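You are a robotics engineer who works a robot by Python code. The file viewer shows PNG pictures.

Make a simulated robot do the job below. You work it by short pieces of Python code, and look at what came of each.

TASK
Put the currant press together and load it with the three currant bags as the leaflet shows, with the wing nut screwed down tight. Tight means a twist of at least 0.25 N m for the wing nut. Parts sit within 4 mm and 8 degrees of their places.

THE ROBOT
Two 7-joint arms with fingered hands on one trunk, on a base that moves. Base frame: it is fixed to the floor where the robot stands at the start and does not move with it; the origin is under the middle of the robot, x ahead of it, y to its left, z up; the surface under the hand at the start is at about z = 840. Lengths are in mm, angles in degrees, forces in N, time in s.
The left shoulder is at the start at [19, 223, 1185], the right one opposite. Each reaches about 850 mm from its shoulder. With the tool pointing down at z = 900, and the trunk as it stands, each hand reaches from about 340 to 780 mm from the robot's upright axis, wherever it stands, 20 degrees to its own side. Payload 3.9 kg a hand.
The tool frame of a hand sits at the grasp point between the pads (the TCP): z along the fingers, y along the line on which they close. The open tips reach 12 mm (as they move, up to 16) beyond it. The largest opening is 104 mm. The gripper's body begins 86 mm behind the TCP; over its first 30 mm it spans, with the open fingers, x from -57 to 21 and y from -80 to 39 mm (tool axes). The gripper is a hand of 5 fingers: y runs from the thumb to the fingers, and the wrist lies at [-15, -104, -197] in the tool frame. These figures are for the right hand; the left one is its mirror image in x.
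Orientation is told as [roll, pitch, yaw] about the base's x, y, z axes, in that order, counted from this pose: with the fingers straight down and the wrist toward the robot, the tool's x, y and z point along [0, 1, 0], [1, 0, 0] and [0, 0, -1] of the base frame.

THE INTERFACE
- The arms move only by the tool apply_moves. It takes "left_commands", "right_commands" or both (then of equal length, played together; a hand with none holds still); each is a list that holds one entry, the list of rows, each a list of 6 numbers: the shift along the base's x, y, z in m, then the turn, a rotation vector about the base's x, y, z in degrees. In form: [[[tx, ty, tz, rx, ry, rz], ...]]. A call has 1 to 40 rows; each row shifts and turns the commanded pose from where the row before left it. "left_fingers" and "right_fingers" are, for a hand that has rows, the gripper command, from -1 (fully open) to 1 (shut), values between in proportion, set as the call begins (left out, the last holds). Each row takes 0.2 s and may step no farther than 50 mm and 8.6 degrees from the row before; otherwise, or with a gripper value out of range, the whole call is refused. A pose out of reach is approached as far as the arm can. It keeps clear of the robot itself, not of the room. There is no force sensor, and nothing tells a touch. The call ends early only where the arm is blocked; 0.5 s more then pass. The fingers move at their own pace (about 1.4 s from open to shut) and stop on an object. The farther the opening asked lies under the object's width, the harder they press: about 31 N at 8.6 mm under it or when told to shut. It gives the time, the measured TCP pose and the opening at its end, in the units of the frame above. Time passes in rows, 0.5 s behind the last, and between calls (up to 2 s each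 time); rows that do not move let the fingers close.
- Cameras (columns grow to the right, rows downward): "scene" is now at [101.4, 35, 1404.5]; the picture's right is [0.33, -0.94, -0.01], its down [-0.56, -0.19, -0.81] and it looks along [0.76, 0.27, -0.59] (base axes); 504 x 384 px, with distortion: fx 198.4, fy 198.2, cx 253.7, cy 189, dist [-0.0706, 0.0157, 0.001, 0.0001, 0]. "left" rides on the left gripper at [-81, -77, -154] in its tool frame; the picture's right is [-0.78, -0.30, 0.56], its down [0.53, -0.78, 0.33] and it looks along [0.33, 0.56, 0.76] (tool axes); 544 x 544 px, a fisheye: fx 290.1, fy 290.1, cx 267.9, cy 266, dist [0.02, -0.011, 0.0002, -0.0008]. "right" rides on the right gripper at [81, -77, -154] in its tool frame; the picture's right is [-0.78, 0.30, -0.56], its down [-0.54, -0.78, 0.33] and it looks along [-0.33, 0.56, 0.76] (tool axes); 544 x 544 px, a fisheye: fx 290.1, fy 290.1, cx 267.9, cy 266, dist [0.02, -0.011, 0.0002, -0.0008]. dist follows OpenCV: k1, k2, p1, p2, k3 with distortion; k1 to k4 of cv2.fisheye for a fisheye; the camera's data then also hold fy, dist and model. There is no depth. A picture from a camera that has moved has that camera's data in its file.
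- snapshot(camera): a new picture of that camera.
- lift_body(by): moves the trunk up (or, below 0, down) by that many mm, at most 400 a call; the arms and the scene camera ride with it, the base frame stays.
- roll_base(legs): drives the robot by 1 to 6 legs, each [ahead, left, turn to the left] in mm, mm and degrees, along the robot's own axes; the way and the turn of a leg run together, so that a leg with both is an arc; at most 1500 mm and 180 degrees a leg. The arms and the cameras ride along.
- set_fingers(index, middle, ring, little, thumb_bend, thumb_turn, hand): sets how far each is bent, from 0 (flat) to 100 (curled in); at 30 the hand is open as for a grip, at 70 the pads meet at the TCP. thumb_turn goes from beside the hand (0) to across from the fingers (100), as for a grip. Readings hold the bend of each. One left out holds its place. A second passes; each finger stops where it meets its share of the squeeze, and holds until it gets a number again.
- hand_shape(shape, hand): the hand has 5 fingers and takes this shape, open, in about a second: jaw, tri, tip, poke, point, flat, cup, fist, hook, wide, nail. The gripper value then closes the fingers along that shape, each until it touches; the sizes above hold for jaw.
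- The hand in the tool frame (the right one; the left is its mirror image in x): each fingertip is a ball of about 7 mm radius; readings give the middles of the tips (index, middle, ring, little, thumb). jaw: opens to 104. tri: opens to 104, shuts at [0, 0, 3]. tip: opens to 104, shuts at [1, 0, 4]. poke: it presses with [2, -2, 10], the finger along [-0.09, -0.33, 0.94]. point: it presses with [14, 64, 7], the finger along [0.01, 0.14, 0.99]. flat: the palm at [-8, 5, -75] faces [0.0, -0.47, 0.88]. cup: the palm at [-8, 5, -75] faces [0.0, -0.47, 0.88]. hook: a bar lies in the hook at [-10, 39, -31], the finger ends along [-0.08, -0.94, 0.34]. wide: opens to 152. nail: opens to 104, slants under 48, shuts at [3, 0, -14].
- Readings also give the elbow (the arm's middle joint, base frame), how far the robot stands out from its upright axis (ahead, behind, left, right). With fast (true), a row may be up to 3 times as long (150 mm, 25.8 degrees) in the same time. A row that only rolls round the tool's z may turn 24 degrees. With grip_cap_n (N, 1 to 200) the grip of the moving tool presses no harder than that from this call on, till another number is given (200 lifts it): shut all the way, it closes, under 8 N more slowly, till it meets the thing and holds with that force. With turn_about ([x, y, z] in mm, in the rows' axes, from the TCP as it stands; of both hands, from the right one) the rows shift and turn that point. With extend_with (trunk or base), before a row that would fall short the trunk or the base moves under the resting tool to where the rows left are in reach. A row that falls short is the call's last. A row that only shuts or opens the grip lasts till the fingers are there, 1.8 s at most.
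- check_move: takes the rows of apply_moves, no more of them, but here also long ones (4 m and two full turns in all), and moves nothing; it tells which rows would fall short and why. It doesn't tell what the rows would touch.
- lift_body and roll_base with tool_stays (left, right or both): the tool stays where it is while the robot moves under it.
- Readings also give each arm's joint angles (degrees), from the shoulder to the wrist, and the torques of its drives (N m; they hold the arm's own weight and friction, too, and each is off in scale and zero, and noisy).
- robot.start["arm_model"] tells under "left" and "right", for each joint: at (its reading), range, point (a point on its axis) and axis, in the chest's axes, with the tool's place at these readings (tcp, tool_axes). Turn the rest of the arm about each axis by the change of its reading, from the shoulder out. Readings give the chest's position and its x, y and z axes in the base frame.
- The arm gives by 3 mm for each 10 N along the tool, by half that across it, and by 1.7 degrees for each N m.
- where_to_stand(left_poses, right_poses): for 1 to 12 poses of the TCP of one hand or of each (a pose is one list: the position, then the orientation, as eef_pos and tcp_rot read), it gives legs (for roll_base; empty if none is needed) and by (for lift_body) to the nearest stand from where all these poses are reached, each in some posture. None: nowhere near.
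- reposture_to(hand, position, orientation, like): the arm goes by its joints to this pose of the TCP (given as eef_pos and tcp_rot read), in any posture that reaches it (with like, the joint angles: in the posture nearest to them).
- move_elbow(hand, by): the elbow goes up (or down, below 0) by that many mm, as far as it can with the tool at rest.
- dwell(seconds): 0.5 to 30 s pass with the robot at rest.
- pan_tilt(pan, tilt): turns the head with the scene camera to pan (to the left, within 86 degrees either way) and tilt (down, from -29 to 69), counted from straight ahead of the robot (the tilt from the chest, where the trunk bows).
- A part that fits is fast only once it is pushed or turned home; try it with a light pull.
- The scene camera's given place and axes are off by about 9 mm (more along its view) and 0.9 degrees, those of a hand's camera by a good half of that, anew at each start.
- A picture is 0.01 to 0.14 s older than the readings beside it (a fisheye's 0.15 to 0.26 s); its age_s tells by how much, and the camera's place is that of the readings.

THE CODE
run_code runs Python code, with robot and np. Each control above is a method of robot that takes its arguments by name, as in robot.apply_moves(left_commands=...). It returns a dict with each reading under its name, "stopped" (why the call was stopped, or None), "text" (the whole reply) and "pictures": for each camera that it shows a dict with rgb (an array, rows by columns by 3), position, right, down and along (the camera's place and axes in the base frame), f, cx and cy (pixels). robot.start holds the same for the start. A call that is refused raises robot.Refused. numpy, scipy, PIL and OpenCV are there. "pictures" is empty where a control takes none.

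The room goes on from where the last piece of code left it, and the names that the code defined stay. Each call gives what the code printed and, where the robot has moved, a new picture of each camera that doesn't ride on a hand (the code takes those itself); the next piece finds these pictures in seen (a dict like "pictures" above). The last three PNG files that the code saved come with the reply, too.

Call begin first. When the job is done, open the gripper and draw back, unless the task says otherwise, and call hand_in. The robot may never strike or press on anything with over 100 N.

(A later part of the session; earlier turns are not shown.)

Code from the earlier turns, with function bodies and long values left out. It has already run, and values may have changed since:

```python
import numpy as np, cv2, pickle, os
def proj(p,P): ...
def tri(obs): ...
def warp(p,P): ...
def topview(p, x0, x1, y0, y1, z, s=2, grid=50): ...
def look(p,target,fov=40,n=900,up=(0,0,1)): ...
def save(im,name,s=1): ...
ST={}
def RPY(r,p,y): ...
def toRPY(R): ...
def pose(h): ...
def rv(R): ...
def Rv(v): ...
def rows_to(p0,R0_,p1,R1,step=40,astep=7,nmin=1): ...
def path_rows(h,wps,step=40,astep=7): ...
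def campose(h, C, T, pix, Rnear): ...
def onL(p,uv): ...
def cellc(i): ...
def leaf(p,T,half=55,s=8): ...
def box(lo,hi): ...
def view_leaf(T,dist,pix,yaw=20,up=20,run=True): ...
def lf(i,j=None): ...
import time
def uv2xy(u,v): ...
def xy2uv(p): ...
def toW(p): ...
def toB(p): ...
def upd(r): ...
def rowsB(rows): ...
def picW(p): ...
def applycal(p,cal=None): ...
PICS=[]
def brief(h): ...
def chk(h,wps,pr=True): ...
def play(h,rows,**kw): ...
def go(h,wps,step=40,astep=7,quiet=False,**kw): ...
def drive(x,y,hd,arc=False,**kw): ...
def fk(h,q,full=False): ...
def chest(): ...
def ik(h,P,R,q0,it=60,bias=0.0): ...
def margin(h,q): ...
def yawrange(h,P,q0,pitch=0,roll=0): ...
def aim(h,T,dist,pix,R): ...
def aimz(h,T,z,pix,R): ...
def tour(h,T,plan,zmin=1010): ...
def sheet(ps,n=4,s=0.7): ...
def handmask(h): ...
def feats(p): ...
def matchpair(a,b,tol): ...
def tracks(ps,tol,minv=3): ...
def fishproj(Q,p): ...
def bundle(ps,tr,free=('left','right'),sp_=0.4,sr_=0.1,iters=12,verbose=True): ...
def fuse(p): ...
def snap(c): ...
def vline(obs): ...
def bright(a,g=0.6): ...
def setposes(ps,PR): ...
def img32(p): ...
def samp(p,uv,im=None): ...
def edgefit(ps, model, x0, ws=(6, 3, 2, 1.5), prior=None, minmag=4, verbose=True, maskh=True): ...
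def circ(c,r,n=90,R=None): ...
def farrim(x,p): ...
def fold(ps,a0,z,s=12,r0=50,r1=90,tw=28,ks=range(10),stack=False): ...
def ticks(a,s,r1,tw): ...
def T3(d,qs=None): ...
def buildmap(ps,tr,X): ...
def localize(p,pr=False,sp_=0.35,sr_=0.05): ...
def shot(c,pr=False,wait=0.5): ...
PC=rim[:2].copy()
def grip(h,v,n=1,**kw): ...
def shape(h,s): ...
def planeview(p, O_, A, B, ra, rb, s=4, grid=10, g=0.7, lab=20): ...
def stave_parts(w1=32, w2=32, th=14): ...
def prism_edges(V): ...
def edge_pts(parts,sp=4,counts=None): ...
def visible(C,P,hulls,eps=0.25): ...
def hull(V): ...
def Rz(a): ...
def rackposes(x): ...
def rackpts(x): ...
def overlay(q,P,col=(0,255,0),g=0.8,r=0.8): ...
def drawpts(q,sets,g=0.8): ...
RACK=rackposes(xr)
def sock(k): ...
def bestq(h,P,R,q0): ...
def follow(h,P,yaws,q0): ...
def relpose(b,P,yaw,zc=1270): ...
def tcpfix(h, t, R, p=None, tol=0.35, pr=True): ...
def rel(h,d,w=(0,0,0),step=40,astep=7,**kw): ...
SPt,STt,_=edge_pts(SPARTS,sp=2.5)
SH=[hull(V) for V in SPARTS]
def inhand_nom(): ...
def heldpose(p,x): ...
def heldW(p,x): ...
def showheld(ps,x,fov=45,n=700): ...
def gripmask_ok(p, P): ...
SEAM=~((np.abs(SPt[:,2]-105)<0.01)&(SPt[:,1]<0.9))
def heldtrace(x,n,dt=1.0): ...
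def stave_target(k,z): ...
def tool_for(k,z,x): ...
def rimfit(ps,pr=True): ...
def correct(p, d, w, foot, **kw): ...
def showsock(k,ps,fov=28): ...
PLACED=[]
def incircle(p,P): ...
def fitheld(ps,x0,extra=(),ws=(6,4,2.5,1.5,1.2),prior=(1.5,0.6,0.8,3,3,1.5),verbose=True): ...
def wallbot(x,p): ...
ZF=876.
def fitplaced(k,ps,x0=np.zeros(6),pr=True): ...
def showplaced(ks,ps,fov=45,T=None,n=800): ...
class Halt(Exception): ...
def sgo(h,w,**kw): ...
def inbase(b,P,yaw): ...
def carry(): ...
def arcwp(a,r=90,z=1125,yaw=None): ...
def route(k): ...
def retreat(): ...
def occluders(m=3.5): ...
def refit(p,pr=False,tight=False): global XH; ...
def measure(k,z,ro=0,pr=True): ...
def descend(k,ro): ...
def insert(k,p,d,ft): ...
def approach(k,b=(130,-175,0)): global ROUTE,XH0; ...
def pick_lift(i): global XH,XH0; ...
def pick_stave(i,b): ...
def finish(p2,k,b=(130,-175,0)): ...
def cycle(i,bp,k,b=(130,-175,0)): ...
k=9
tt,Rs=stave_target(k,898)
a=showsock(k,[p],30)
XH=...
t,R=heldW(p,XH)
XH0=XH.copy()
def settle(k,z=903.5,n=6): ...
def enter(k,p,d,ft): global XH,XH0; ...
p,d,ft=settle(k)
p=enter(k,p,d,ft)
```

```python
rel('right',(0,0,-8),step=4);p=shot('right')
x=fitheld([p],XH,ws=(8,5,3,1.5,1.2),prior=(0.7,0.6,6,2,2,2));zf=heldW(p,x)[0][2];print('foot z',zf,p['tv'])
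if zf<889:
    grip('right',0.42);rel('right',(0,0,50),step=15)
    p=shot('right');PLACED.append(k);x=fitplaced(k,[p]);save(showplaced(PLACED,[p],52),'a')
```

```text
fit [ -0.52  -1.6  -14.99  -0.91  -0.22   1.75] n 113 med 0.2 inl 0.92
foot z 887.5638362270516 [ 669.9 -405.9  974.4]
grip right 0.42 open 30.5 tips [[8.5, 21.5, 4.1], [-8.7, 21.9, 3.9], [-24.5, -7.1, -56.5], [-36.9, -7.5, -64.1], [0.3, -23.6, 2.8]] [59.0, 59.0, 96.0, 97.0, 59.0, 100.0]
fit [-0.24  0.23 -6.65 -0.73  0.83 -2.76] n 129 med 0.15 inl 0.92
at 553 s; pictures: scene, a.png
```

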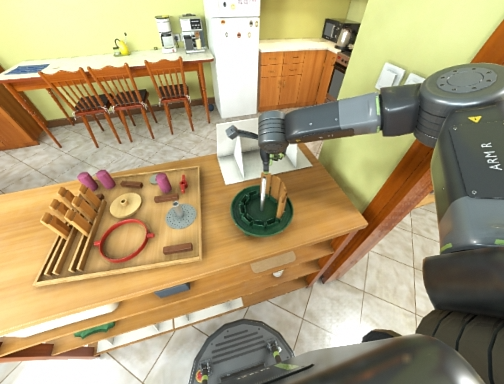

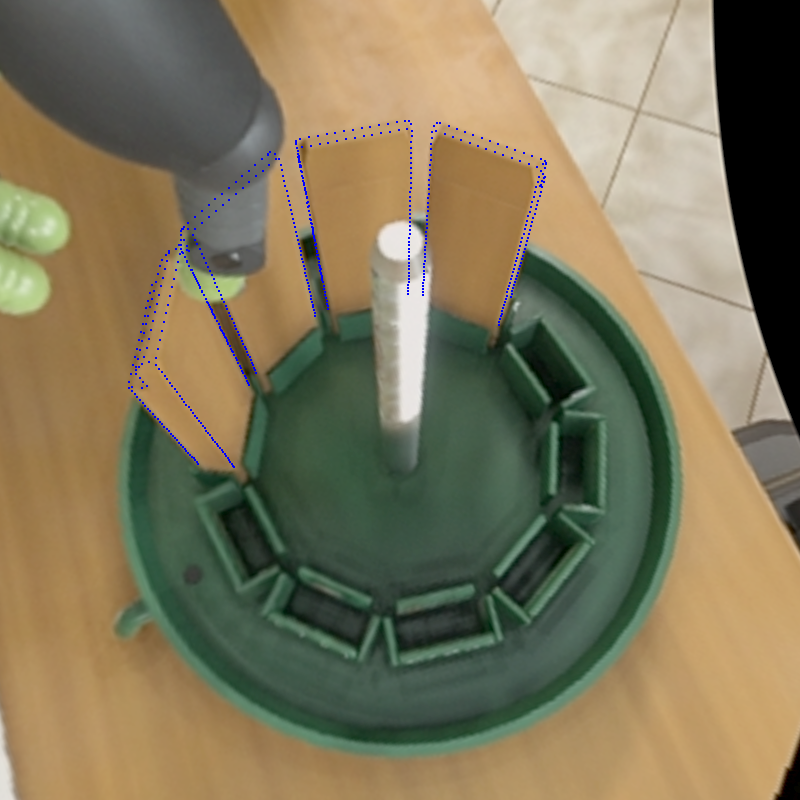

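```python
retreat()
GV=0.79
def pick_stave(i,b):
    drive(*b)
    tg=RACK[i][0]+[0,0,100.3];Rg=RPY(0,0,-94.71)
    if not chk('right',[(tg+[0,0,160],Rg),(tg,Rg),(tg+[0,0,160],Rg)]): raise Halt('reach')
    sgo('right',[(tg+[0,0,160],Rg),(tg+[0,0,48],Rg)])
    p=shot('right');d,w=tcpfix('right',tg,Rg,p);rel('right',d*[0.5,0.5,1]+[0,0,4],w*0.5,step=15)
    p=shot('right');d,w=tcpfix('right',tg,Rg,p);rel('right',d*[0.8,0.8,1])
    grip('right',0.66,grip_cap_n=GCAP)
    grip('right',GV)
    return pick_lift(i)
GCAP=30
p1,p2=pick_stave(2,(120,520,0))
for d in[(0,0,30),(0,0,-30),(-40,0,0),(40,0,0),(0,0,0),(0,0,0)]:
    rel('right',d,step=20);p=shot('right');refit(p,True);print('   ',np.round(heldpose(p,XH)[0],1),ST['right_opening'],np.array(ST['right_fingertips'])[[0,1,4]].tolist())
save(showheld([p1,p],XH),'a')
```

```text
base [124.5 541.7   0. ] stop None
fix [ -0.29   1.44 -47.37] [-0.06 -0.19 -0.01]
fix [-0.09 -1.48 -4.45] [-0.08 -0.18 -0.01]
grip right 0.66 open 19.6 tips [[8.2, 15.1, 2.5], [-7.9, 14.0, 2.8], [-25.1, -6.7, -57.7], [-35.4, -7.4, -63.7], [-0.7, -12.4, 1.3]] [65.0, 66.0, 97.0, 98.0, 63.0, 100.0]
grip right 0.79 open 14.4 tips [[8.4, 13.0, 3.2], [-10.0, 12.6, 3.9], [-24.7, -6.0, -62.5], [-35.7, -7.2, -68.8], [0.1, -9.4, 1.3]] [66.0, 67.0, 100.0, 100.0, 65.0, 100.0]
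fit [-0.33  0.39 -1.42 -0.96  0.04  1.95] n 148 med 0.16 inl 0.92
fit [-0.3   0.37 -1.43 -0.96  0.03  1.99] n 148 med 0.16 inl 0.93
fit [-0.17  0.22 -1.38  0.84 -1.19  2.06] n 153 med 0.16 inl 0.9
    [ -2.2  -1.3 100.4] 12.4 [[9.2, 13.3, 4.0], [-8.2, 12.0, 4.6], [0.4, -12.4, 3.5]]
fit [ 0.06 -0.38 -1.31  0.27 -2.22  1.85] n 154 med 0.15 inl 0.9
    [ -3.7  -0.9 100.4] 12.0 [[9.2, 13.3, 4.0], [-8.2, 12.0, 4.6], [0.0, -13.8, 2.7]]
fit [ 0.04 -0.82 -1.46  0.08 -0.89  2.83] n 149 med 0.16 inl 0.94
    [ -1.5  -1.  100.3] 13.1 [[7.5, 12.7, 4.1], [-8.1, 12.2, 4.1], [1.7, -12.8, 2.5]]
fit [ 0.17 -0.62 -1.29  0.26 -3.55  2.72] n 155 med 0.14 inl 0.88
    [ -5.9  -1.2 100.3] 11.9 [[8.4, 12.6, 4.5], [-8.6, 11.9, 4.0], [0.1, -13.6, 2.5]]
fit [ 0.32 -0.8  -1.59  1.01 -3.54  2.58] n 142 med 0.1 inl 0.93
    [ -5.7  -2.7 100. ] 11.0 [[8.4, 12.6, 4.5], [-8.6, 11.9, 4.0], [0.1, -14.4, 3.0]]
fit [ 0.32 -0.8  -1.24 -0.68 -3.71  2.07] n 150 med 0.15 inl 0.92
    [ -6.1   0.3 100.3] 9.8 [[8.4, 12.6, 4.5], [-9.5, 12.9, 3.8], [-0.3, -13.6, 3.4]]
at 582 s; pictures: scene, a.png
```

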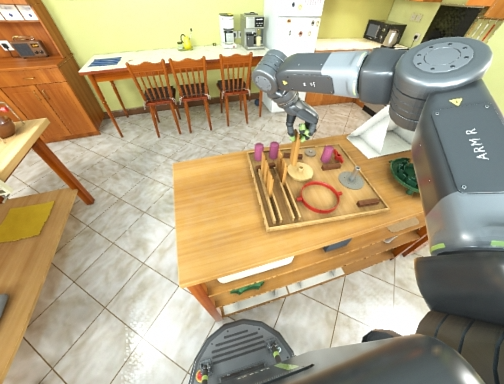

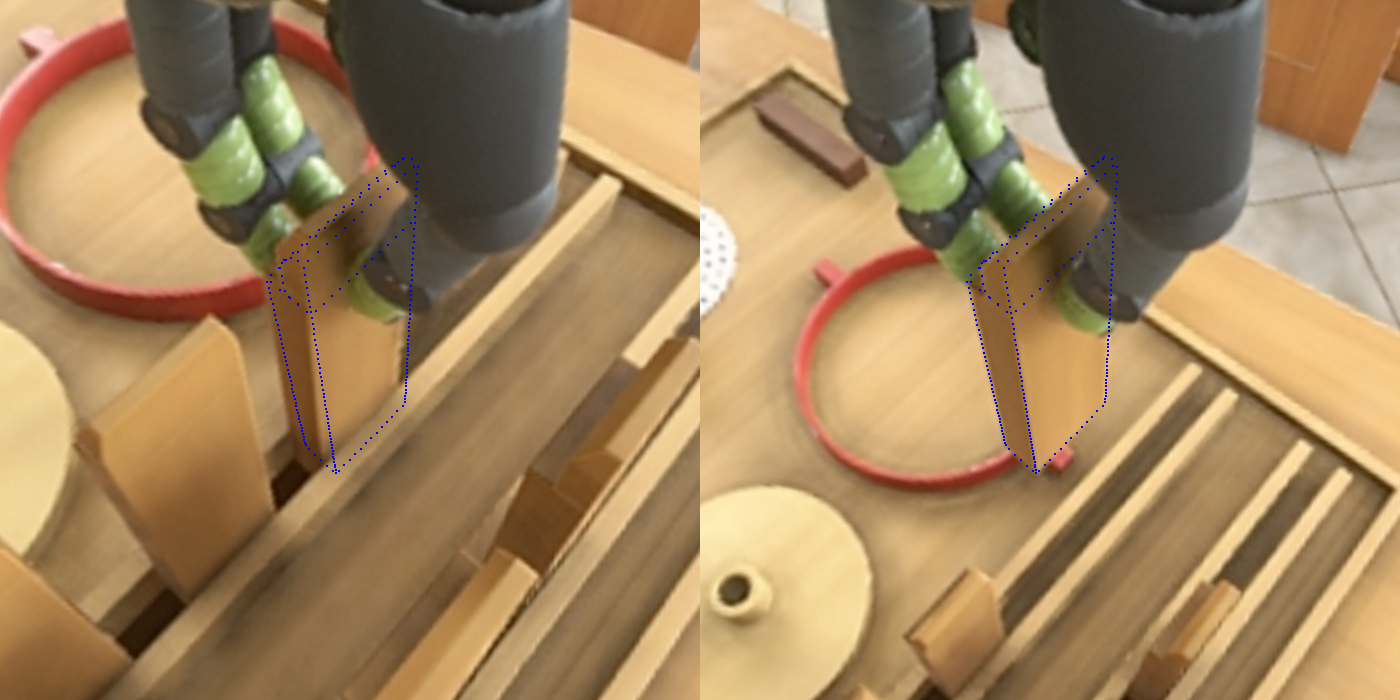

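```python
grip('right',1,grip_cap_n=5)
for d in[(0,0,0),(0,0,30),(0,0,-30),(-40,0,0),(40,0,0),(0,0,0),(0,0,0),(0,0,0)]:
    rel('right',d,step=20);p=shot('right');refit(p,True);print('   ',np.round(heldpose(p,XH)[0],1),ST['right_opening'],np.array(ST['right_fingertips'])[[0,1,4]].tolist())
```

```text
grip right 1 open 11.3 tips [[8.1, 13.0, 4.6], [-7.7, 11.4, 4.4], [-24.7, -7.4, -60.5], [-35.9, -6.6, -65.6], [1.4, -12.1, 3.5]] [65.0, 66.0, 98.0, 99.0, 65.0, 100.0]
fit [ 0.43  0.19 -1.57  3.05 -3.74  3.37] n 145 med 0.14 inl 0.92
    [-5.8 -5.2 99.9] 11.1 [[8.1, 13.0, 4.6], [-7.7, 11.4, 4.4], [1.4, -12.1, 3.5]]
fit [ 0.44  0.22 -1.46  2.95 -3.78  3.15] n 155 med 0.17 inl 0.89
    [ -5.9  -5.  100. ] 11.1 [[8.1, 13.0, 4.6], [-7.7, 11.4, 4.4], [1.4, -12.1, 3.5]]
fit [ 0.98 -0.85 -1.27  6.12 -1.66  3.88] n 134 med 0.24 inl 0.87
    [ -1.5 -11.4  99.9] 11.6 [[9.3, 12.8, 4.3], [-7.7, 11.4, 4.4], [0.3, -13.4, 2.6]]
fit [ 1.02 -2.08 -1.17  9.12  4.24  4.83] n 110 med 0.32 inl 0.84
    [  8.9 -17.4  99.1] 12.3 [[9.0, 12.7, 3.6], [-7.7, 11.4, 4.4], [0.3, -13.4, 2.6]]
fit [ 0.91 -1.49 -1.28  8.42  4.17  4.36] n 112 med 0.23 inl 0.82
    [  8.6 -15.6  99.2] 11.9 [[9.0, 12.7, 3.6], [-7.7, 11.4, 4.4], [0.3, -13.4, 2.6]]
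fit [ 0.86 -1.38 -1.29  8.38  4.05  4.38] n 107 med 0.23 inl 0.85
    [  8.3 -15.5  99.2] 11.9 [[9.0, 12.7, 3.6], [-7.7, 11.4, 4.4], [0.3, -13.4, 2.6]]
fit [ 0.95 -1.43 -1.28  7.97  3.65  4.37] n 104 med 0.2 inl 0.87
    [  7.7 -14.8  99.4] 11.9 [[9.0, 12.7, 3.6], [-7.7, 11.4, 4.4], [0.3, -13.4, 2.6]]
fit [ 0.67 -1.16 -1.29  8.25  3.82  4.63] n 106 med 0.23 inl 0.9
    [  7.8 -15.   99.3] 10.1 [[9.0, 12.7, 3.6], [-7.7, 11.4, 4.4], [0.7, -12.4, 2.8]]
at 592 s; pictures: scene
```

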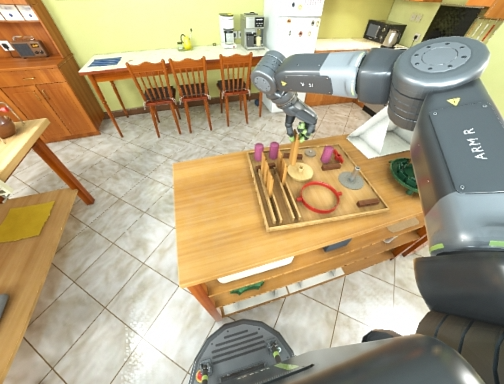

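```python
def score_held(p,x):
    t,R=heldW(p,x);P=t+SPt@R.T;v=visible((p['position']-t)@R,SPt,SH)&SEAM&visible(p['position'],P,occluders(),0)&incircle(p,P)&gripmask_ok(p,P)
    P=P[v];T=(STt@R.T)[v];u=proj(p,P);tt=proj(p,P+0.2*T)-u;tt/=np.linalg.norm(tt,axis=1)[:,None];n=np.c_[-tt[:,1],tt[:,0]]
    g=np.linalg.norm(samp(p,u+0.7*n)-samp(p,u-0.7*n),axis=1);return np.sqrt(np.minimum(g,40)).mean()
def refit(p,pr=False,tight=False):
    global XH
    tp=p['tips'];y=((tp[0,1]+tp[1,1])/2+tp[4,1])/2
    if tight: XH=fitheld([p],XH,ws=(3,2,1.2),prior=(0.2,0.2,0.1,0.5,0.5,0.2),verbose=pr);return XH
    c=[]
    base=np.r_[XH0[0],y,XH0[2],XH[3:]]
    G=[np.r_[base[:3],a,b,XH[5]*0.7] for a in np.arange(-8,8.1,0.8) for b in np.arange(-8,8.1,0.8)]
    G.sort(key=lambda x:-score_held(p,x))
    for x0 in [base]+G[:3]:
        x=fitheld([p],x0,ws=(4,2.5,1.5,1.2),prior=(1.2,0.6,0.4,5,5,6),verbose=False);c.append((score_held(p,x),x))
    s,XH=max(c,key=lambda a:a[0])
    if pr:
        with np.printoptions(precision=2):print('held',XH,'score',round(s,2))
    return XH
a=showheld([p],XH);t0=time.time();refit(p,True);print(time.time()-t0)
save(np.hstack([a,showheld([p],XH)]),'a')
```

```text
held [ 0.27  0.04 -1.23  1.08 -1.32  1.81] score 5.22
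2.4860572814941406
at 592 s; pictures: a.png
```

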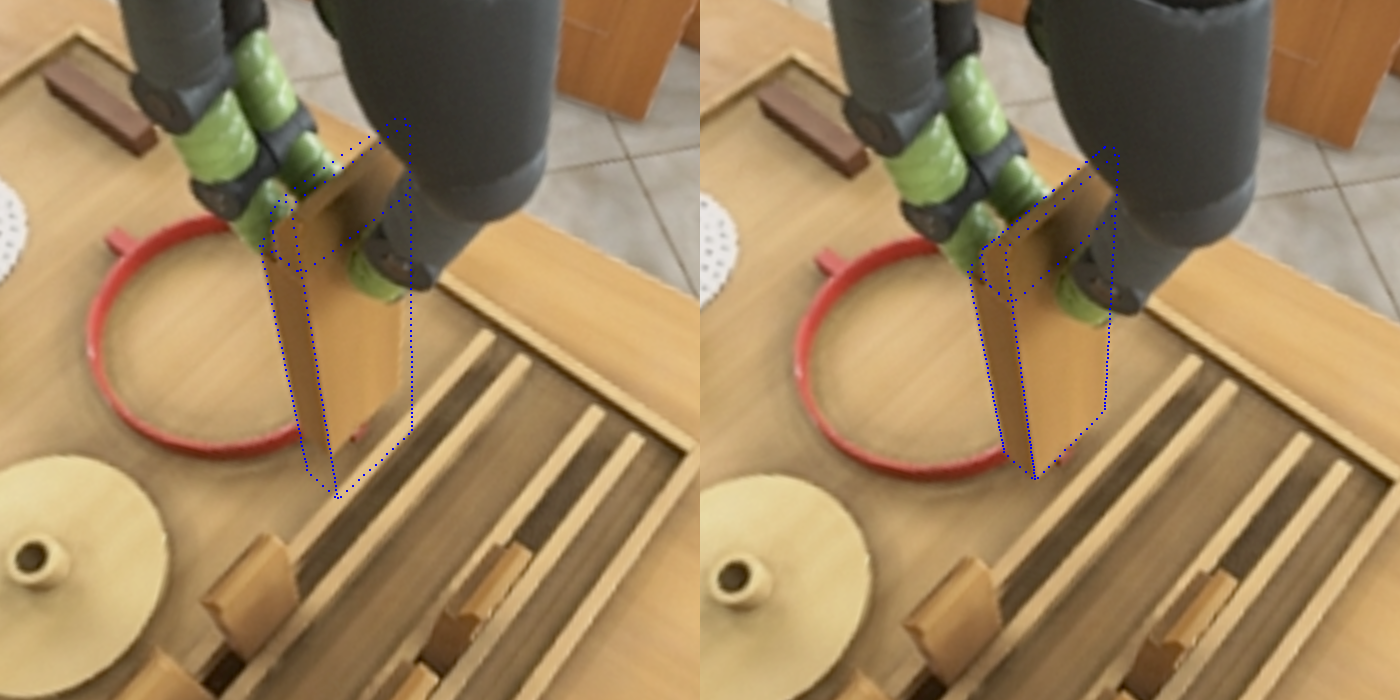

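```python
keep=XH.copy()
for q in PICS[-15:]:
    refit(q);print(q['id'],np.round(heldpose(q,XH)[0],1),XH[3:])
XH=keep
```

```text
151 [ -0.3   2.1 100.4] [-1.   0.   1.8]
152 [ -2.1  -1.2 100.4] [ 0.8 -1.2  1.9]
153 [ -3.8  -0.9 100.4] [ 0.3 -2.2  1.8]
154 [ -1.5  -1.  100.3] [ 0.1 -0.9  2.8]
155 [ -5.9  -1.2 100.3] [ 0.3 -3.5  2.7]
156 [ -5.7  -2.7 100. ] [ 1.  -3.6  2.6]
157 [ -6.1   0.3 100.3] [-0.7 -3.7  2. ]
158 [-5.8 -5.2 99.9] [ 3.1 -3.7  3.4]
159 [ -5.9  -5.1 100. ] [ 3.  -3.8  3.3]
160 [-5.7 -5.3 99.8] [ 3.  -3.7  3.3]
161 [ -2.3  -2.4 100.1] [ 1.2 -1.5  2.2]
162 [ -2.   -1.9 100.4] [ 1.1 -1.4  2. ]
163 [ -2.   -1.9 100.4] [ 1.1 -1.4  1.9]
164 [ -2.1  -1.9 100.4] [ 1.  -1.4  2. ]
165 [ -2.   -1.8 100.5] [ 1.1 -1.3  1.7]
at 592 s; pictures: none, as the robot has not moved
```

```python
def pick_stave(i,b):
    drive(*b)
    tg=RACK[i][0]+[0,0,100.8];Rg=RPY(0,0,-94.71)
    if not chk('right',[(tg+[0,0,160],Rg),(tg,Rg),(tg+[0,0,160],Rg)]): raise Halt('reach')
    sgo('right',[(tg+[0,0,160],Rg),(tg+[0,0,48],Rg)])
    p=shot('right');d,w=tcpfix('right',tg,Rg,p);rel('right',d*[0.5,0.5,1]+[0,0,4],w*0.5,step=15)
    p=shot('right');d,w=tcpfix('right',tg,Rg,p);rel('right',d*[0.8,0.8,1])
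    grip('right',1,grip_cap_n=5)
    return pick_lift(i)
def descend(k,ro):
    p,d,w,ft=measure(k,1012,ro)
    correct(p,d,w,ft)
    if (k+1)%10 in PLACED: p,d,w,ft=measure(k,1012,ro);correct(p,d,w,ft)
    rel('right',(0,0,-100),step=20)
    p,d,w,ft=measure(k,908);correct(p,d,w,ft,step=8)
    return settle(k)
def insert(k,p,d,ft):
    p=enter(k,p,d,ft)
    zt=max(ZF-1.5+101.8+XH[2],973.5);rel('right',(0,0,zt-p['tv'][2]),step=5)
    p=shot('right');x=fitheld([p],XH,ws=(8,5,3,1.5,1.2),prior=(0.7,0.6,6,2,2,2),verbose=False);zf=heldW(p,x)[0][2];print('foot z',zf.round(1),'tcp z',p['tv'][2].round(1))
    if zf>887: save(showsock(k,[p],45),'b');raise Halt('stuck')
    grip('right',0.42);rel('right',(0,0,45),step=15)
    p=shot('right');PLACED.append(k);x=fitplaced(k,[p])
    return p,x
finish(p,0)
```

```text
base [ 122.3 -182.2   -0.1] stop None
right t=604 pos [ 685.9 -362.3 1114.3] rot [ 1.4 -1.2 12.1] open 11.9 q [ 114   42 -118   97 -101   48 -131] elb [ 369 -612 1370] stop None
held [ 0.71 -0.13 -1.34  1.01 -1.47  1.93] score 5.62
   foot err (tang,rad,z) [-0.23  0.27  1.34] rot [-0.04 -0.06 -0.23] rim offset [-0.14 -0.36]
held [ 0.61 -0.25 -1.42  1.58 -0.54  3.07] score 5.85
   foot err (tang,rad,z) [-0.62 10.74  3.38] rot [-0.64  0.82 -0.87] rim offset [ 0.39 -0.31]
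   foot err (tang,rad,z) [-0.15 -0.17  5.47] rot [-0.14  0.01  0.01] rim offset [-0.14 -0.23]
   foot err (tang,rad,z) [-0.64 -1.08  0.17] rot [-0.35  0.16  1.71] rim offset [-0.04  0.77]
   foot err (tang,rad,z) [-0.2   0.35  0.6 ] rot [0.18 0.38 0.23] rim offset [ 0.05 -0.03]
slip 1.6 foot z 890.1 rot change [ 0.7 -0.3  0.1]
foot z 874.9 tcp z 976.5
grip right 0.42 open 28.6 tips [[9.4, 21.3, 3.8], [-8.8, 22.2, 4.0], [-25.2, -5.9, -57.2], [-35.4, -8.5, -64.1], [-0.3, -22.4, 3.1]] [58.0, 58.0, 96.0, 97.0, 59.0, 100.0]
fit [ 0.04 -0.62 -2.62 -0.1   0.35 -0.47] n 134 med 0.16 inl 0.92
at 621 s; pictures: scene, a.png
```

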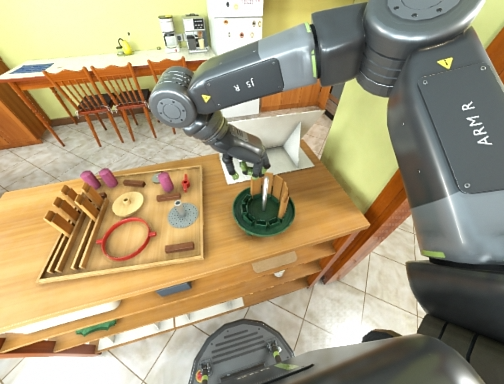

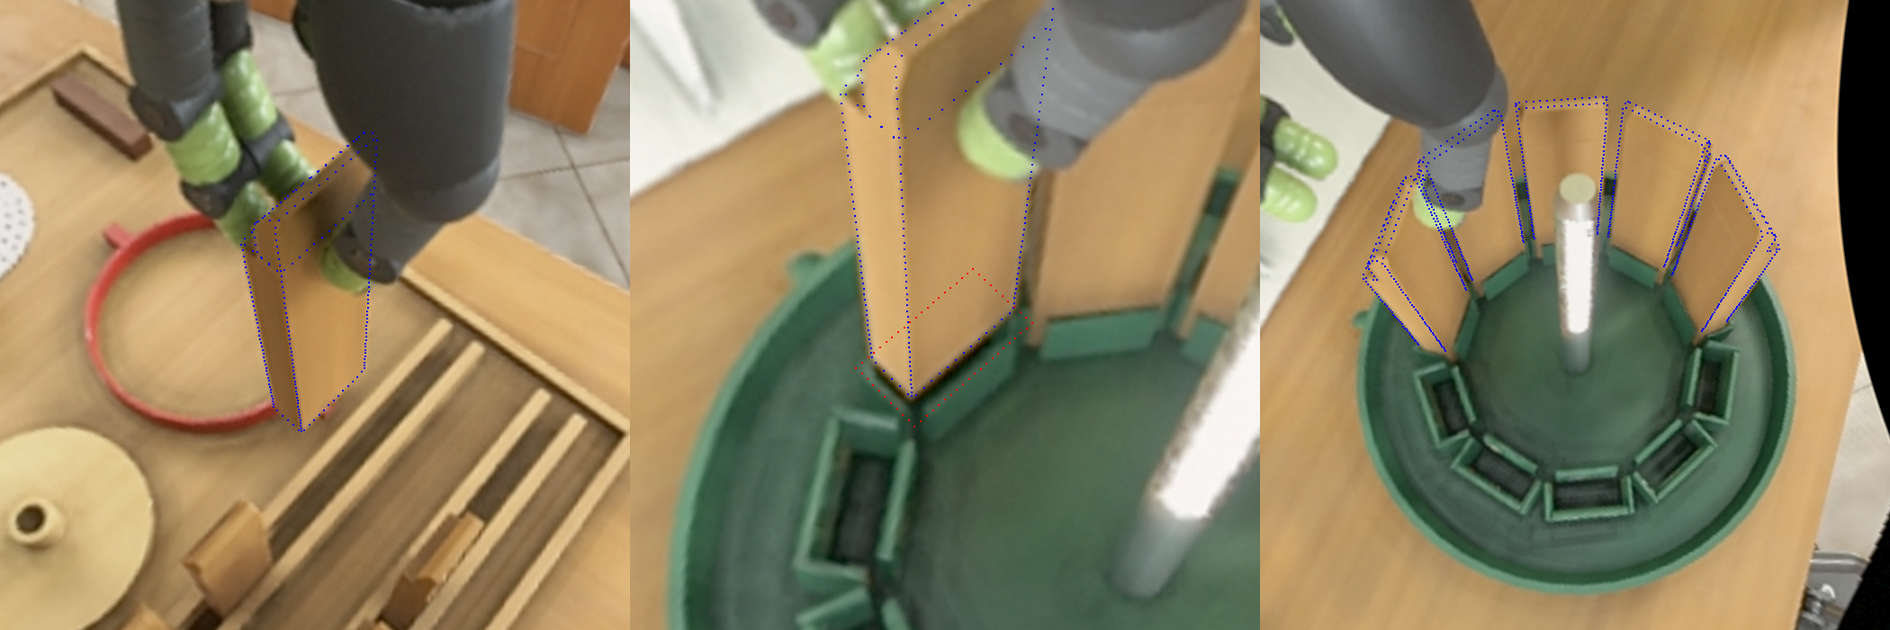

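```python
_route=route
def route(k):
    if k==1: return [(np.array([530,-340,1125.]),RPY(0,0,-60)),arcwp(110,95,yaw=-20),arcwp(75,90,yaw=15),arcwp(46.4,85,yaw=46.4)]
    return _route(k)
def retreat():
    t,R=pose('right');w=[(np.r_[t[:2],1100],R)]+[(np.r_[q[:2],1110],R_) for q,R_ in ROUTE[::-1][1:]]
    sgo('right',w,step=45,astep=8.5);carry()
cycle(7,(120,560,0),1,(130,-300,0))
```

```text
base [128.  571.2  -0.3] stop None
fix [ -1.35   0.76 -47.14] [ 0.16 -0.23 -0.13]
fix [ 0.98  0.66 -4.21] [-0.34 -0.05 -0.09]
grip right 1 open 8.1 tips [[9.4, 10.0, 3.8], [-9.0, 9.7, 2.9], [-25.4, -7.7, -59.2], [-36.3, -7.5, -64.6], [0.2, -14.8, 3.5]] [67.0, 67.0, 98.0, 99.0, 65.0, 100.0]
held [-1.43 -2.   -1.03 -0.51  0.47  1.13] score 5.28
held [-1.43 -2.01 -1.04 -0.53  0.48  1.06] score 5.28
base [ 124.9 -305.3   -0.6] stop None
right t=649 pos [ 660.6 -315.4 1111.6] rot [-0.4  0.5 47.3] open 5.3 q [ 105   25 -105   86  -85   47 -165] elb [ 429 -648 1345] stop None
held [-0.66 -1.98 -0.99  1.82 -0.49 -0.08] score 5.58
   foot err (tang,rad,z) [-0.12 -5.22 -0.77] rot [-2.42 -0.99  1.12] rim offset [-0.45 -0.35]
held [-0.82 -2.38 -1.2   0.78  1.   -1.65] score 6.0
   foot err (tang,rad,z) [-1.01 11.09  5.58] rot [0.75 1.59 1.95] rim offset [-0.19  0.05]
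   foot err (tang,rad,z) [-0.47 -0.82  5.06] rot [-1.11 -0.04 -1.61] rim offset [-0.24  0.19]
   foot err (tang,rad,z) [ 0.43 -0.48 -1.59] rot [-0.23 -0.46 -0.3 ] rim offset [ 0.27 -0.11]
slip 0.3 foot z 894.2 rot change [ 0.8  0.7 -0.3]
foot z 874.5 tcp z 975.1
grip right 0.42 open 28.9 tips [[8.9, 23.3, 5.0], [-8.5, 22.4, 3.5], [-24.3, -7.1, -56.1], [-38.0, -7.0, -61.2], [0.0, -24.3, 2.2]] [57.0, 59.0, 95.0, 96.0, 59.0, 100.0]
fit [-0.2  -0.1  -1.07  0.08  0.04  0.03] n 136 med 0.13 inl 0.94
at 667 s; pictures: scene, a.png
```

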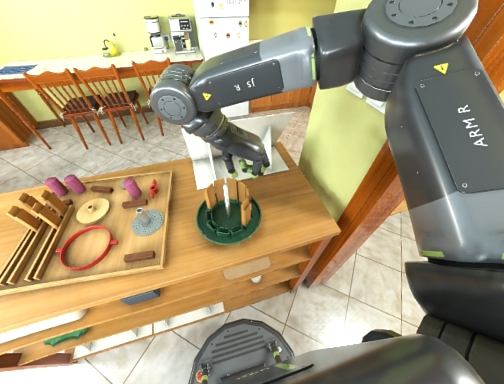

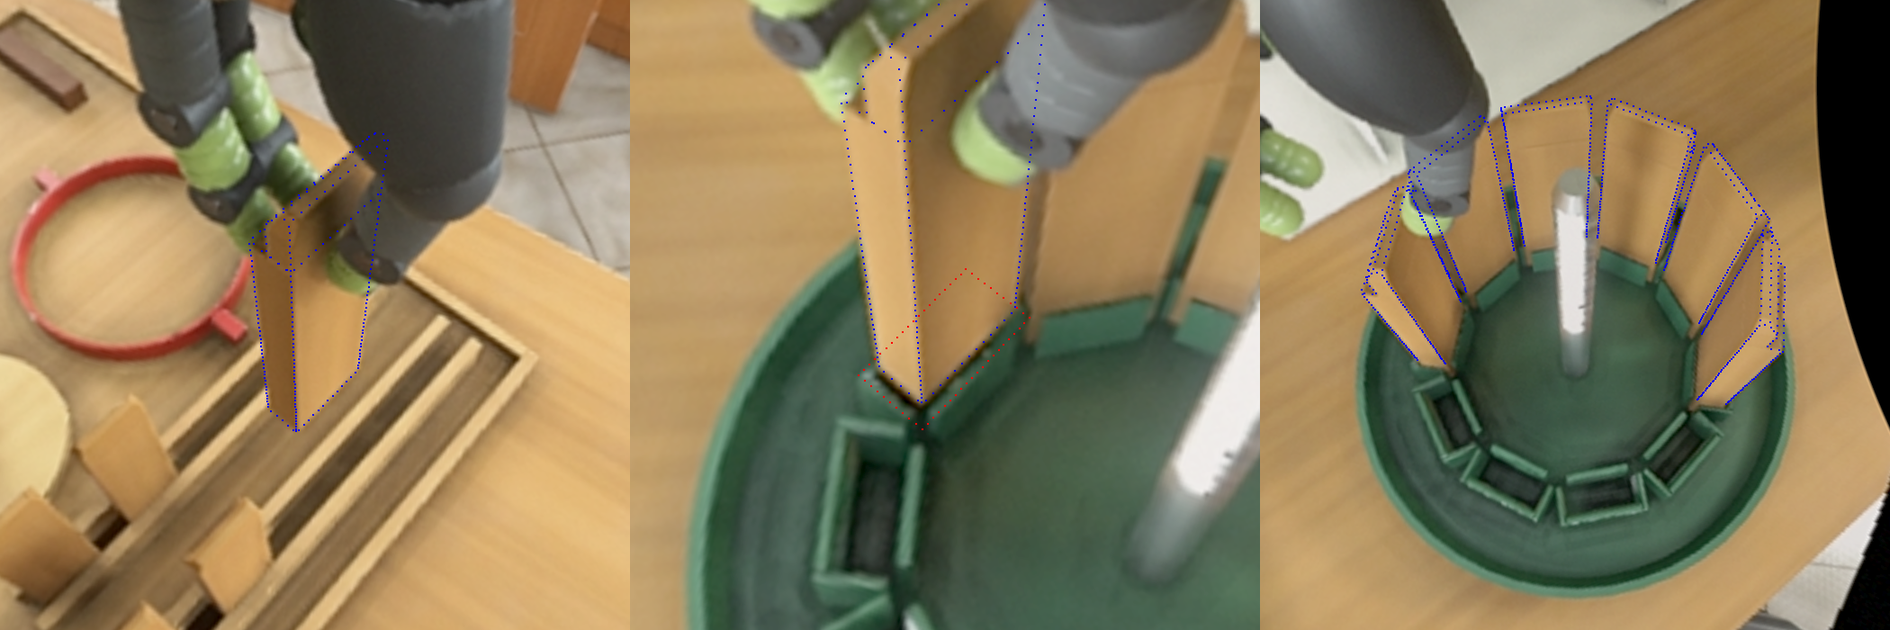

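```python
drive(130,-150,0)
w=route(2);t,R=tool_for(2,1012,np.zeros(6))
print([(np.round(a).tolist(),round(toRPY(b)[2])) for a,b in w])
ok=chk('right',w+[(t,R),tool_for(2,872,np.zeros(6))]);print(ok)
if ok:
    for a in w+[(t,R)]: sgo('right',[a]);brief('right')
    p=shot('right',True);save(showplaced(PLACED,[p],55),'a')
```

```text
base [ 130.2 -147.    -0.4] stop None
[([540.0, -265.0, 1125.0], -95), ([512.0, -342.0, 1125.0], -134), ([511.0, -373.0, 1125.0], -170), ([525.0, -337.0, 1125.0], 154), ([563.0, -297.0, 1125.0], 118), ([618.0, -287.0, 1125.0], 82)]
True
right t=670 pos [ 541.6 -265.6 1123.8] rot [  0.3   0.1 -94.8] open 28.6 q [ 119   13 -118   97  -71  104  -14] elb [ 424 -426 1421] stop None
right t=672 pos [ 509.7 -341.4 1126.4] rot [   0.    -0.1 -134.5] open 28.6 q [ 121   25 -123   96  -55  106   12] elb [ 407 -491 1418] stop None
right t=674 pos [ 512.7 -372.1 1125. ] rot [   0.2    0.1 -169.9] open 28.6 q [ 121   32 -128   89  -42  103   33] elb [ 394 -529 1406] stop None
right t=676 pos [ 524.4 -334.2 1124.7] rot [ -0.1  -0.1 154.6] open 28.6 q [ 118   35 -126   86  -32   92   61] elb [ 387 -543 1393] stop None
right t=677 pos [ 563.6 -300.2 1125.5] rot [ -0.3   0.1 118.3] open 28.6 q [ 118   38 -124   86  -29   73   90] elb [ 381 -556 1386] stop None
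right t=679 pos [ 619.5 -284.7 1122.3] rot [ 0.1  0.1 82.4] open 28.6 q [ 120   38 -128   87  -32   51  120] elb [ 377 -558 1399] stop None
right t=680 pos [ 614.  -309.  1116.1] rot [ 0.   0.  82.5] open 28.6 q [ 119   42 -127   88  -35   52  119] elb [ 368 -575 1384] stop None
loc n 34 near 10 [ 0.13 -0.46 -0.15 -0.09  0.02  0.01] tcp [ 613.77 -309.14 1115.79] [-0.03  0.17 82.52]
at 680 s; pictures: scene, a.png
```

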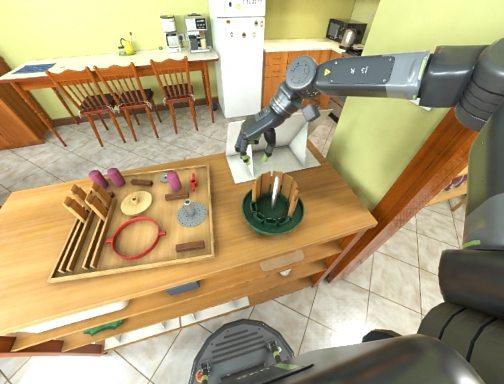

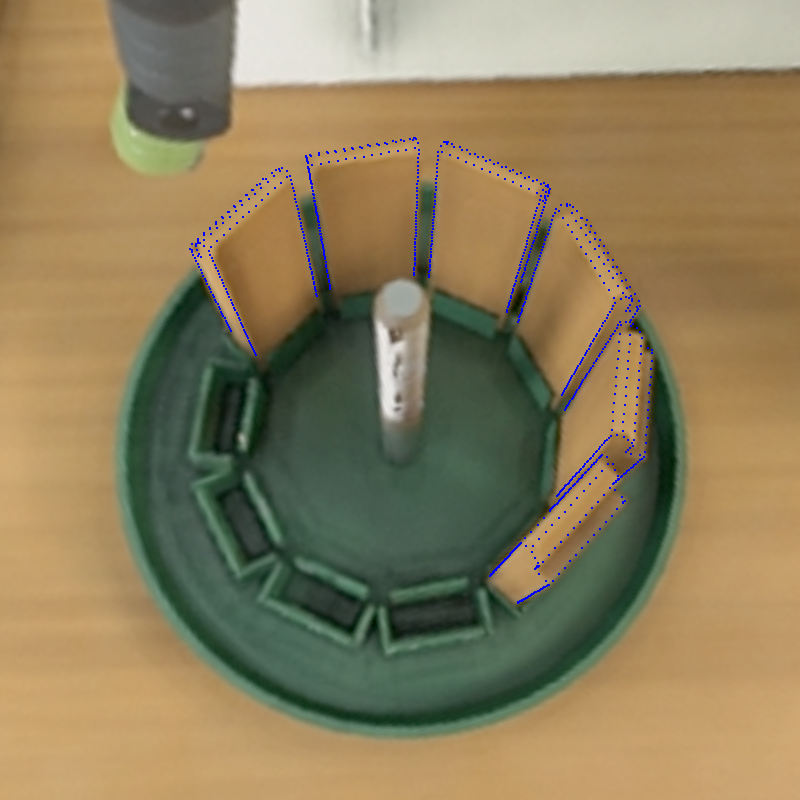

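```python
ROUTE=route(2);retreat()
cycle(3,(125,600,10),2,(130,-150,0))
```

```text
base [123.2 607.4  10.3] stop None
fix [ -0.81   2.8  -47.66] [-0.1   0.03 -0.11]
fix [ 0.13  0.44 -4.4 ] [-0.13  0.02 -0.12]
grip right 1 open 7.8 tips [[9.1, 10.5, 4.8], [-8.9, 12.0, 4.2], [-25.3, -7.3, -57.0], [-34.9, -7.9, -62.1], [0.2, -14.3, 2.6]] [66.0, 66.0, 96.0, 97.0, 66.0, 100.0]
held [-0.29 -1.83 -1.9  -0.98 -1.62 -2.51] score 5.43
held [-0.3  -1.85 -1.9  -0.98 -1.61 -2.45] score 5.43
base [ 127.8 -147.    -0.6] stop None
right t=718 pos [ 616.2 -294.5 1110.7] rot [ 1.9  0.9 79.9] open 7.9 q [ 118   38 -127   86  -34   51  123] elb [ 374 -562 1389] stop None
held [ 0.16 -1.72 -1.85 -0.88 -1.31 -3.15] score 4.04
   foot err (tang,rad,z) [-2.59 -0.78 -0.74] rot [-0.17  0.52  0.69] rim offset [-0.19  0.26]
held [ 0.15 -2.07 -2.12 -0.9  -1.46 -2.46] score 5.2
   foot err (tang,rad,z) [ 0.66 10.8   4.2 ] rot [ 0.14 -0.41 -0.69] rim offset [0.   0.12]
   foot err (tang,rad,z) [-0.49  0.9   4.62] rot [0.08 0.18 0.28] rim offset [0.02 0.21]
   foot err (tang,rad,z) [-0.52 -0.38 -0.02] rot [0.19 0.09 0.1 ] rim offset [-0.56 -0.05]
slip -0.4 foot z 894.2 rot change [ 0.7  0.6 -0.3]
foot z 875.9 tcp z 974.7
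grip right 0.42 open 32.3 tips [[9.1, 22.9, 2.9], [-7.9, 21.5, 3.2], [-25.4, -6.7, -55.5], [-36.0, -8.3, -62.1], [-0.4, -22.9, 3.3]] [58.0, 59.0, 95.0, 96.0, 58.0, 100.0]
fit [-0.4  -0.2   0.71  0.01 -0.06  0.1 ] n 128 med 0.14 inl 0.99
at 737 s; pictures: scene, a.png
```

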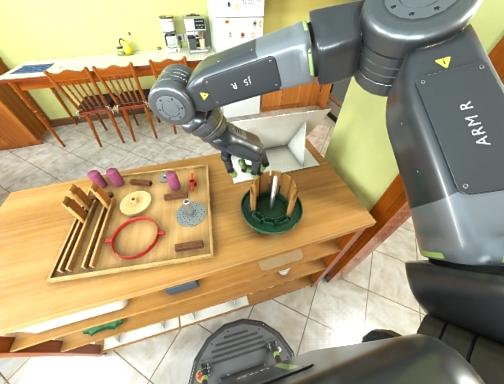

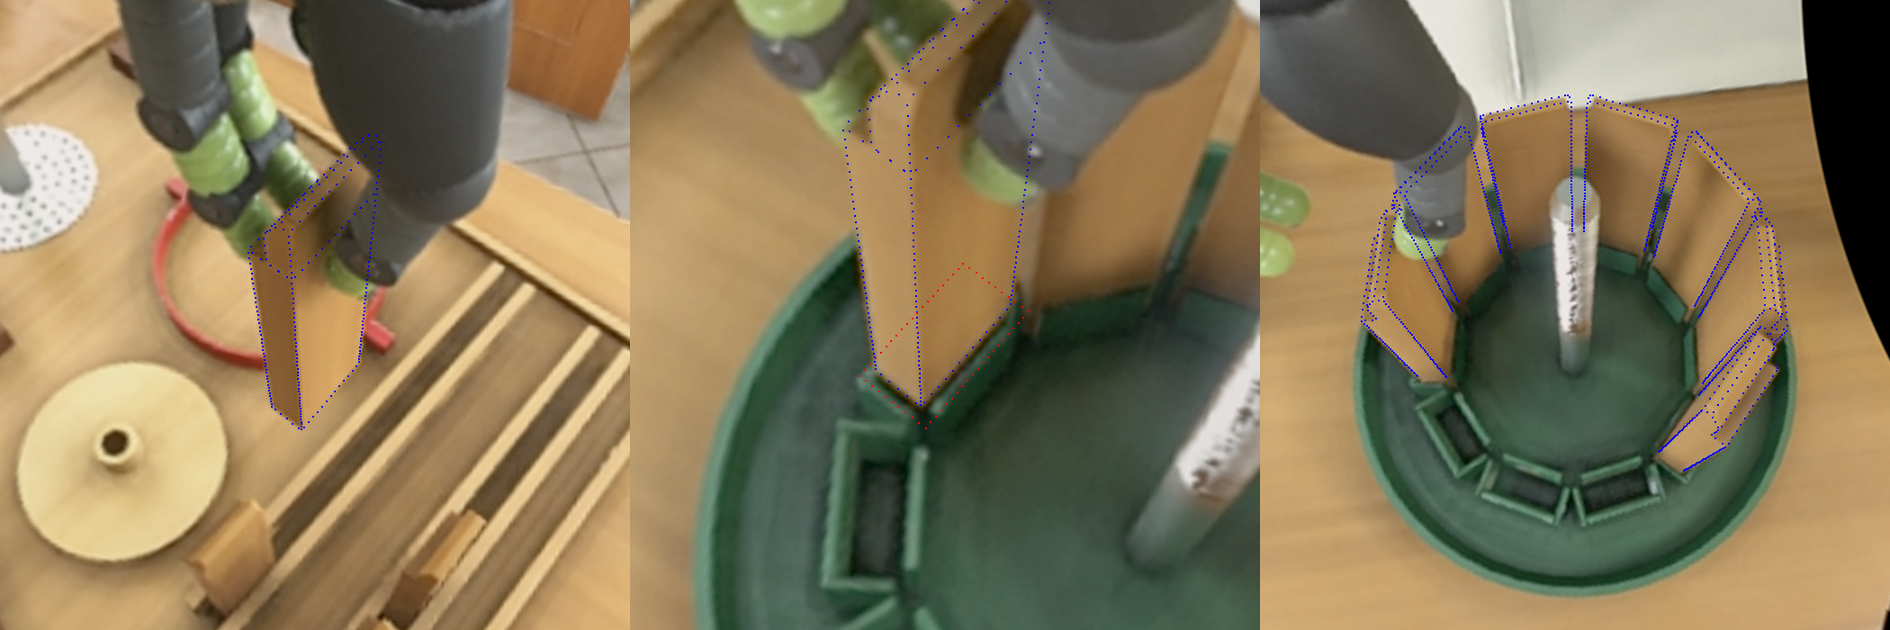

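```python
cycle(8,(125,660,10),3,(130,-150,0))
```

```text
base [123.1 650.5  10.3] stop None
fix [  0.     1.71 -46.39] [-0.17 -0.06 -0.3 ]
fix [-0.24  2.48 -4.47] [-0.12 -0.17  0.21]
grip right 1 open 13.0 tips [[9.1, 10.9, 3.8], [-9.0, 10.8, 3.7], [-24.7, -7.4, -54.3], [-36.0, -8.3, -62.1], [-0.3, -16.7, 3.2]] [66.0, 67.0, 95.0, 96.0, 63.0, 100.0]
held [-1.52 -2.84 -1.2  -1.71  1.14 -2.1 ] score 5.25
held [-1.55 -2.83 -1.2  -1.7   1.15 -2.06] score 5.24
base [ 134.5 -170.2    0.5] stop None
right t=768 pos [ 565.7 -304.2 1110.1] rot [ -1.3   1.5 116.4] open 9.7 q [ 118   38 -125   90  -30   66   93] elb [ 394 -575 1390] stop None
held [-1.17 -2.32 -0.83 -0.15  0.96 -0.21] score 4.48
   foot err (tang,rad,z) [-0.34 -1.91 -2.09] rot [-1.7  -0.09 -1.57] rim offset [-0.62 -0.83]
held [-1.31 -2.51 -0.92 -0.01  1.14 -0.18] score 5.39
   foot err (tang,rad,z) [-0.03 10.28  4.49] rot [-0.27  0.01 -0.17] rim offset [0.19 0.43]
   foot err (tang,rad,z) [-1.82  2.37  5.21] rot [1.87 0.63 2.03] rim offset [ 0.87 -0.03]
   foot err (tang,rad,z) [-0.53  1.08  0.35] rot [0.32 0.12 0.04] rim offset [-0.19  0.38]
   foot err (tang,rad,z) [-0.49  1.13 -0.97] rot [0.3  0.15 0.02] rim offset [-0.63  0.08]
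   foot err (tang,rad,z) [0.83 0.12 1.38] rot [-0.03 -0.2   0.26] rim offset [0.41 0.59]
slip 0.9 foot z 890.7 rot change [ 0.1  0.3 -0.4]
foot z 875.0 tcp z 976.3
grip right 0.42 open 28.7 tips [[9.0, 22.2, 4.5], [-8.2, 21.8, 4.1], [-25.4, -8.0, -57.1], [-36.5, -9.7, -61.8], [-0.1, -23.3, 3.0]] [58.0, 59.0, 96.0, 97.0, 59.0, 100.0]
fit [ 0.01  0.2  -1.2  -0.28  0.35 -0.98] n 129 med 0.14 inl 0.97
at 787 s; pictures: scene, a.png
```

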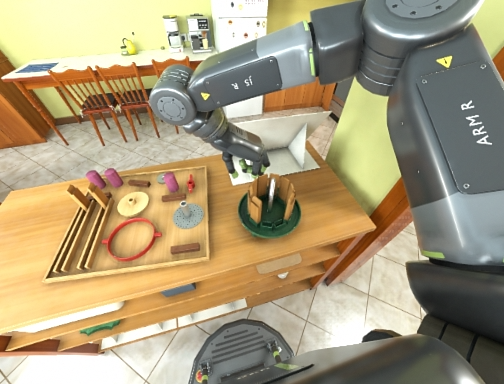

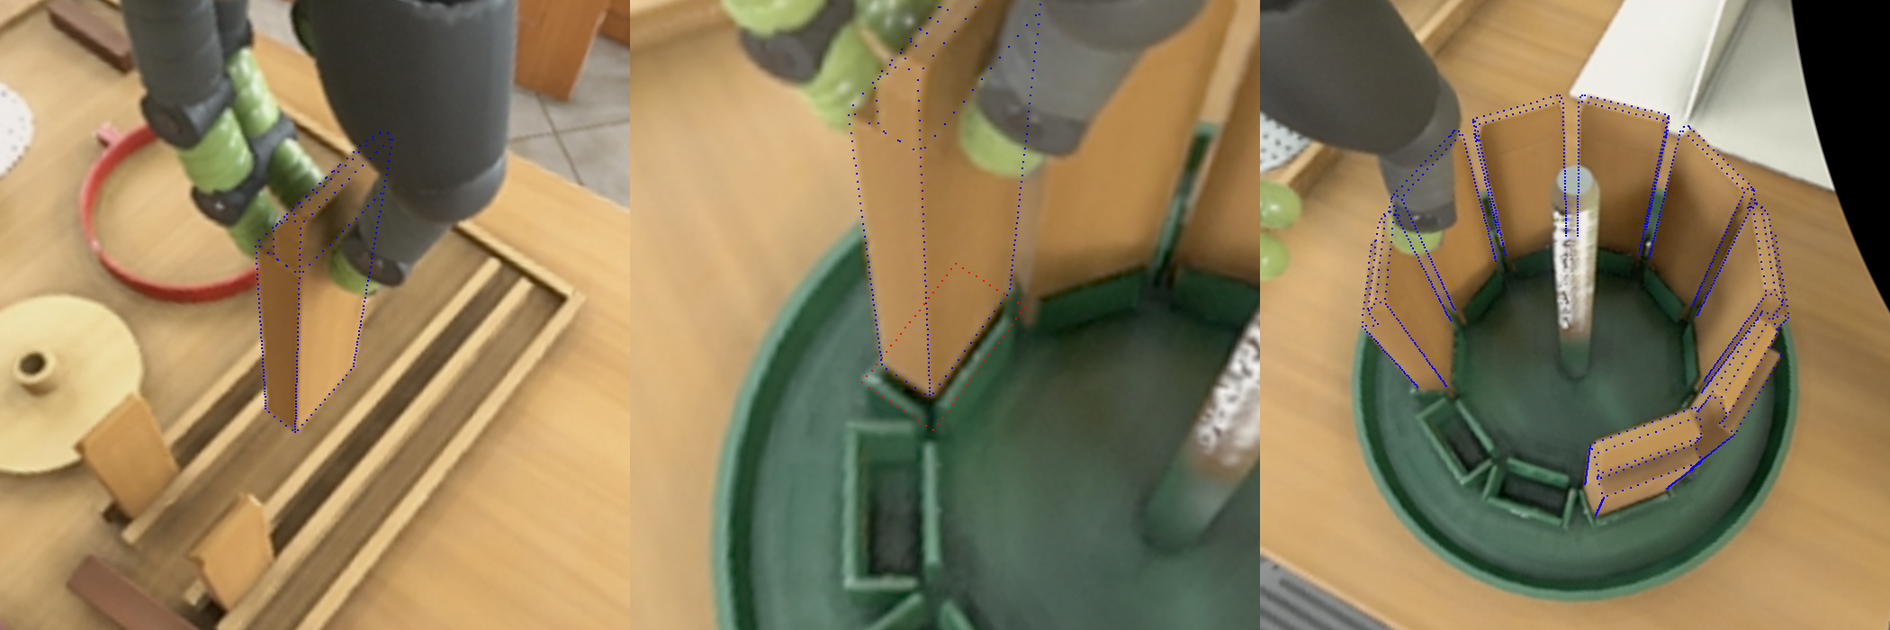

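```python
cycle(4,(130,640,16),4,(130,-150,0))
```

```text
base [133.1 640.2  15.9] stop None
fix [  1.72   0.34 -47.99] [-0.07  0.11 -0.02]
fix [-0.46  1.06 -4.85] [-0.09  0.07  0.  ]
grip right 1 open 7.9 tips [[9.0, 10.7, 5.2], [-9.3, 12.1, 4.4], [-24.1, -6.7, -57.5], [-35.6, -8.3, -64.2], [-0.1, -14.4, 2.7]] [66.0, 67.0, 96.0, 98.0, 66.0, 100.0]
held [-1.5  -1.27 -0.95 -0.81  0.31 -1.95] score 5.27
held [-1.45 -1.22 -1.   -0.81  0.26 -2.13] score 5.27
base [ 119.4 -136.8    0.1] stop None
right t=818 pos [ 531.4 -341.8 1111.7] rot [ -0.5   0.7 152.4] open 8.4 q [ 116   36 -126   83  -33   91   60] elb [ 379 -541 1387] stop None
held [-1.29 -1.   -0.66  0.58 -0.1  -2.15] score 5.79
   foot err (tang,rad,z) [ 0.35 -2.02 -1.58] rot [-1.37 -0.57  0.18] rim offset [-0.07  0.64]
held [-1.07 -1.28 -0.74  1.03  0.43 -2.29] score 5.68
   foot err (tang,rad,z) [-1.71 11.43  5.44] rot [-0.49  0.85 -0.16] rim offset [-0.1   0.56]
   foot err (tang,rad,z) [ 3.65 -0.02  4.16] rot [ 0.04 -1.31  2.  ] rim offset [ 0.79 -0.14]
   foot err (tang,rad,z) [0.21 1.03 0.08] rot [ 0.52 -0.54  1.12] rim offset [0.13 0.17]
   foot err (tang,rad,z) [-2.62 -2.02  1.11] rot [-0.84  0.9  -0.94] rim offset [0.22 0.84]
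   foot err (tang,rad,z) [ 2.5   1.72 -0.59] rot [ 0.98 -1.11 -0.55] rim offset [0.14 0.75]
   foot err (tang,rad,z) [-1.16  0.1  -0.36] rot [ 0.48  0.29 -0.45] rim offset [-0.07 -0.22]
   foot err (tang,rad,z) [-4.43 -2.58 -0.03] rot [-1.32  2.27 -0.68] rim offset [ 0.19 -0.32]
NOT CONVERGED
Traceback (most recent call last):
  File "code66", line 22, in finish
    p,d,ft=approach(k,b);b_=showsock(k,[p],35)
           ~~~~~~~~^^^^^
  File "code64", line 10, in approach
    return descend(k,12)
  File "code75", line 17, in descend
    return settle(k)
  File "code69", line 9, in settle
    print('NOT CONVERGED');save(showsock(k,[p],35),'b');raise Halt('nc')
                                                        ^^^^^^^^^^^^^^^^
Halt: nc
at 828 s; pictures: scene, b.png
```

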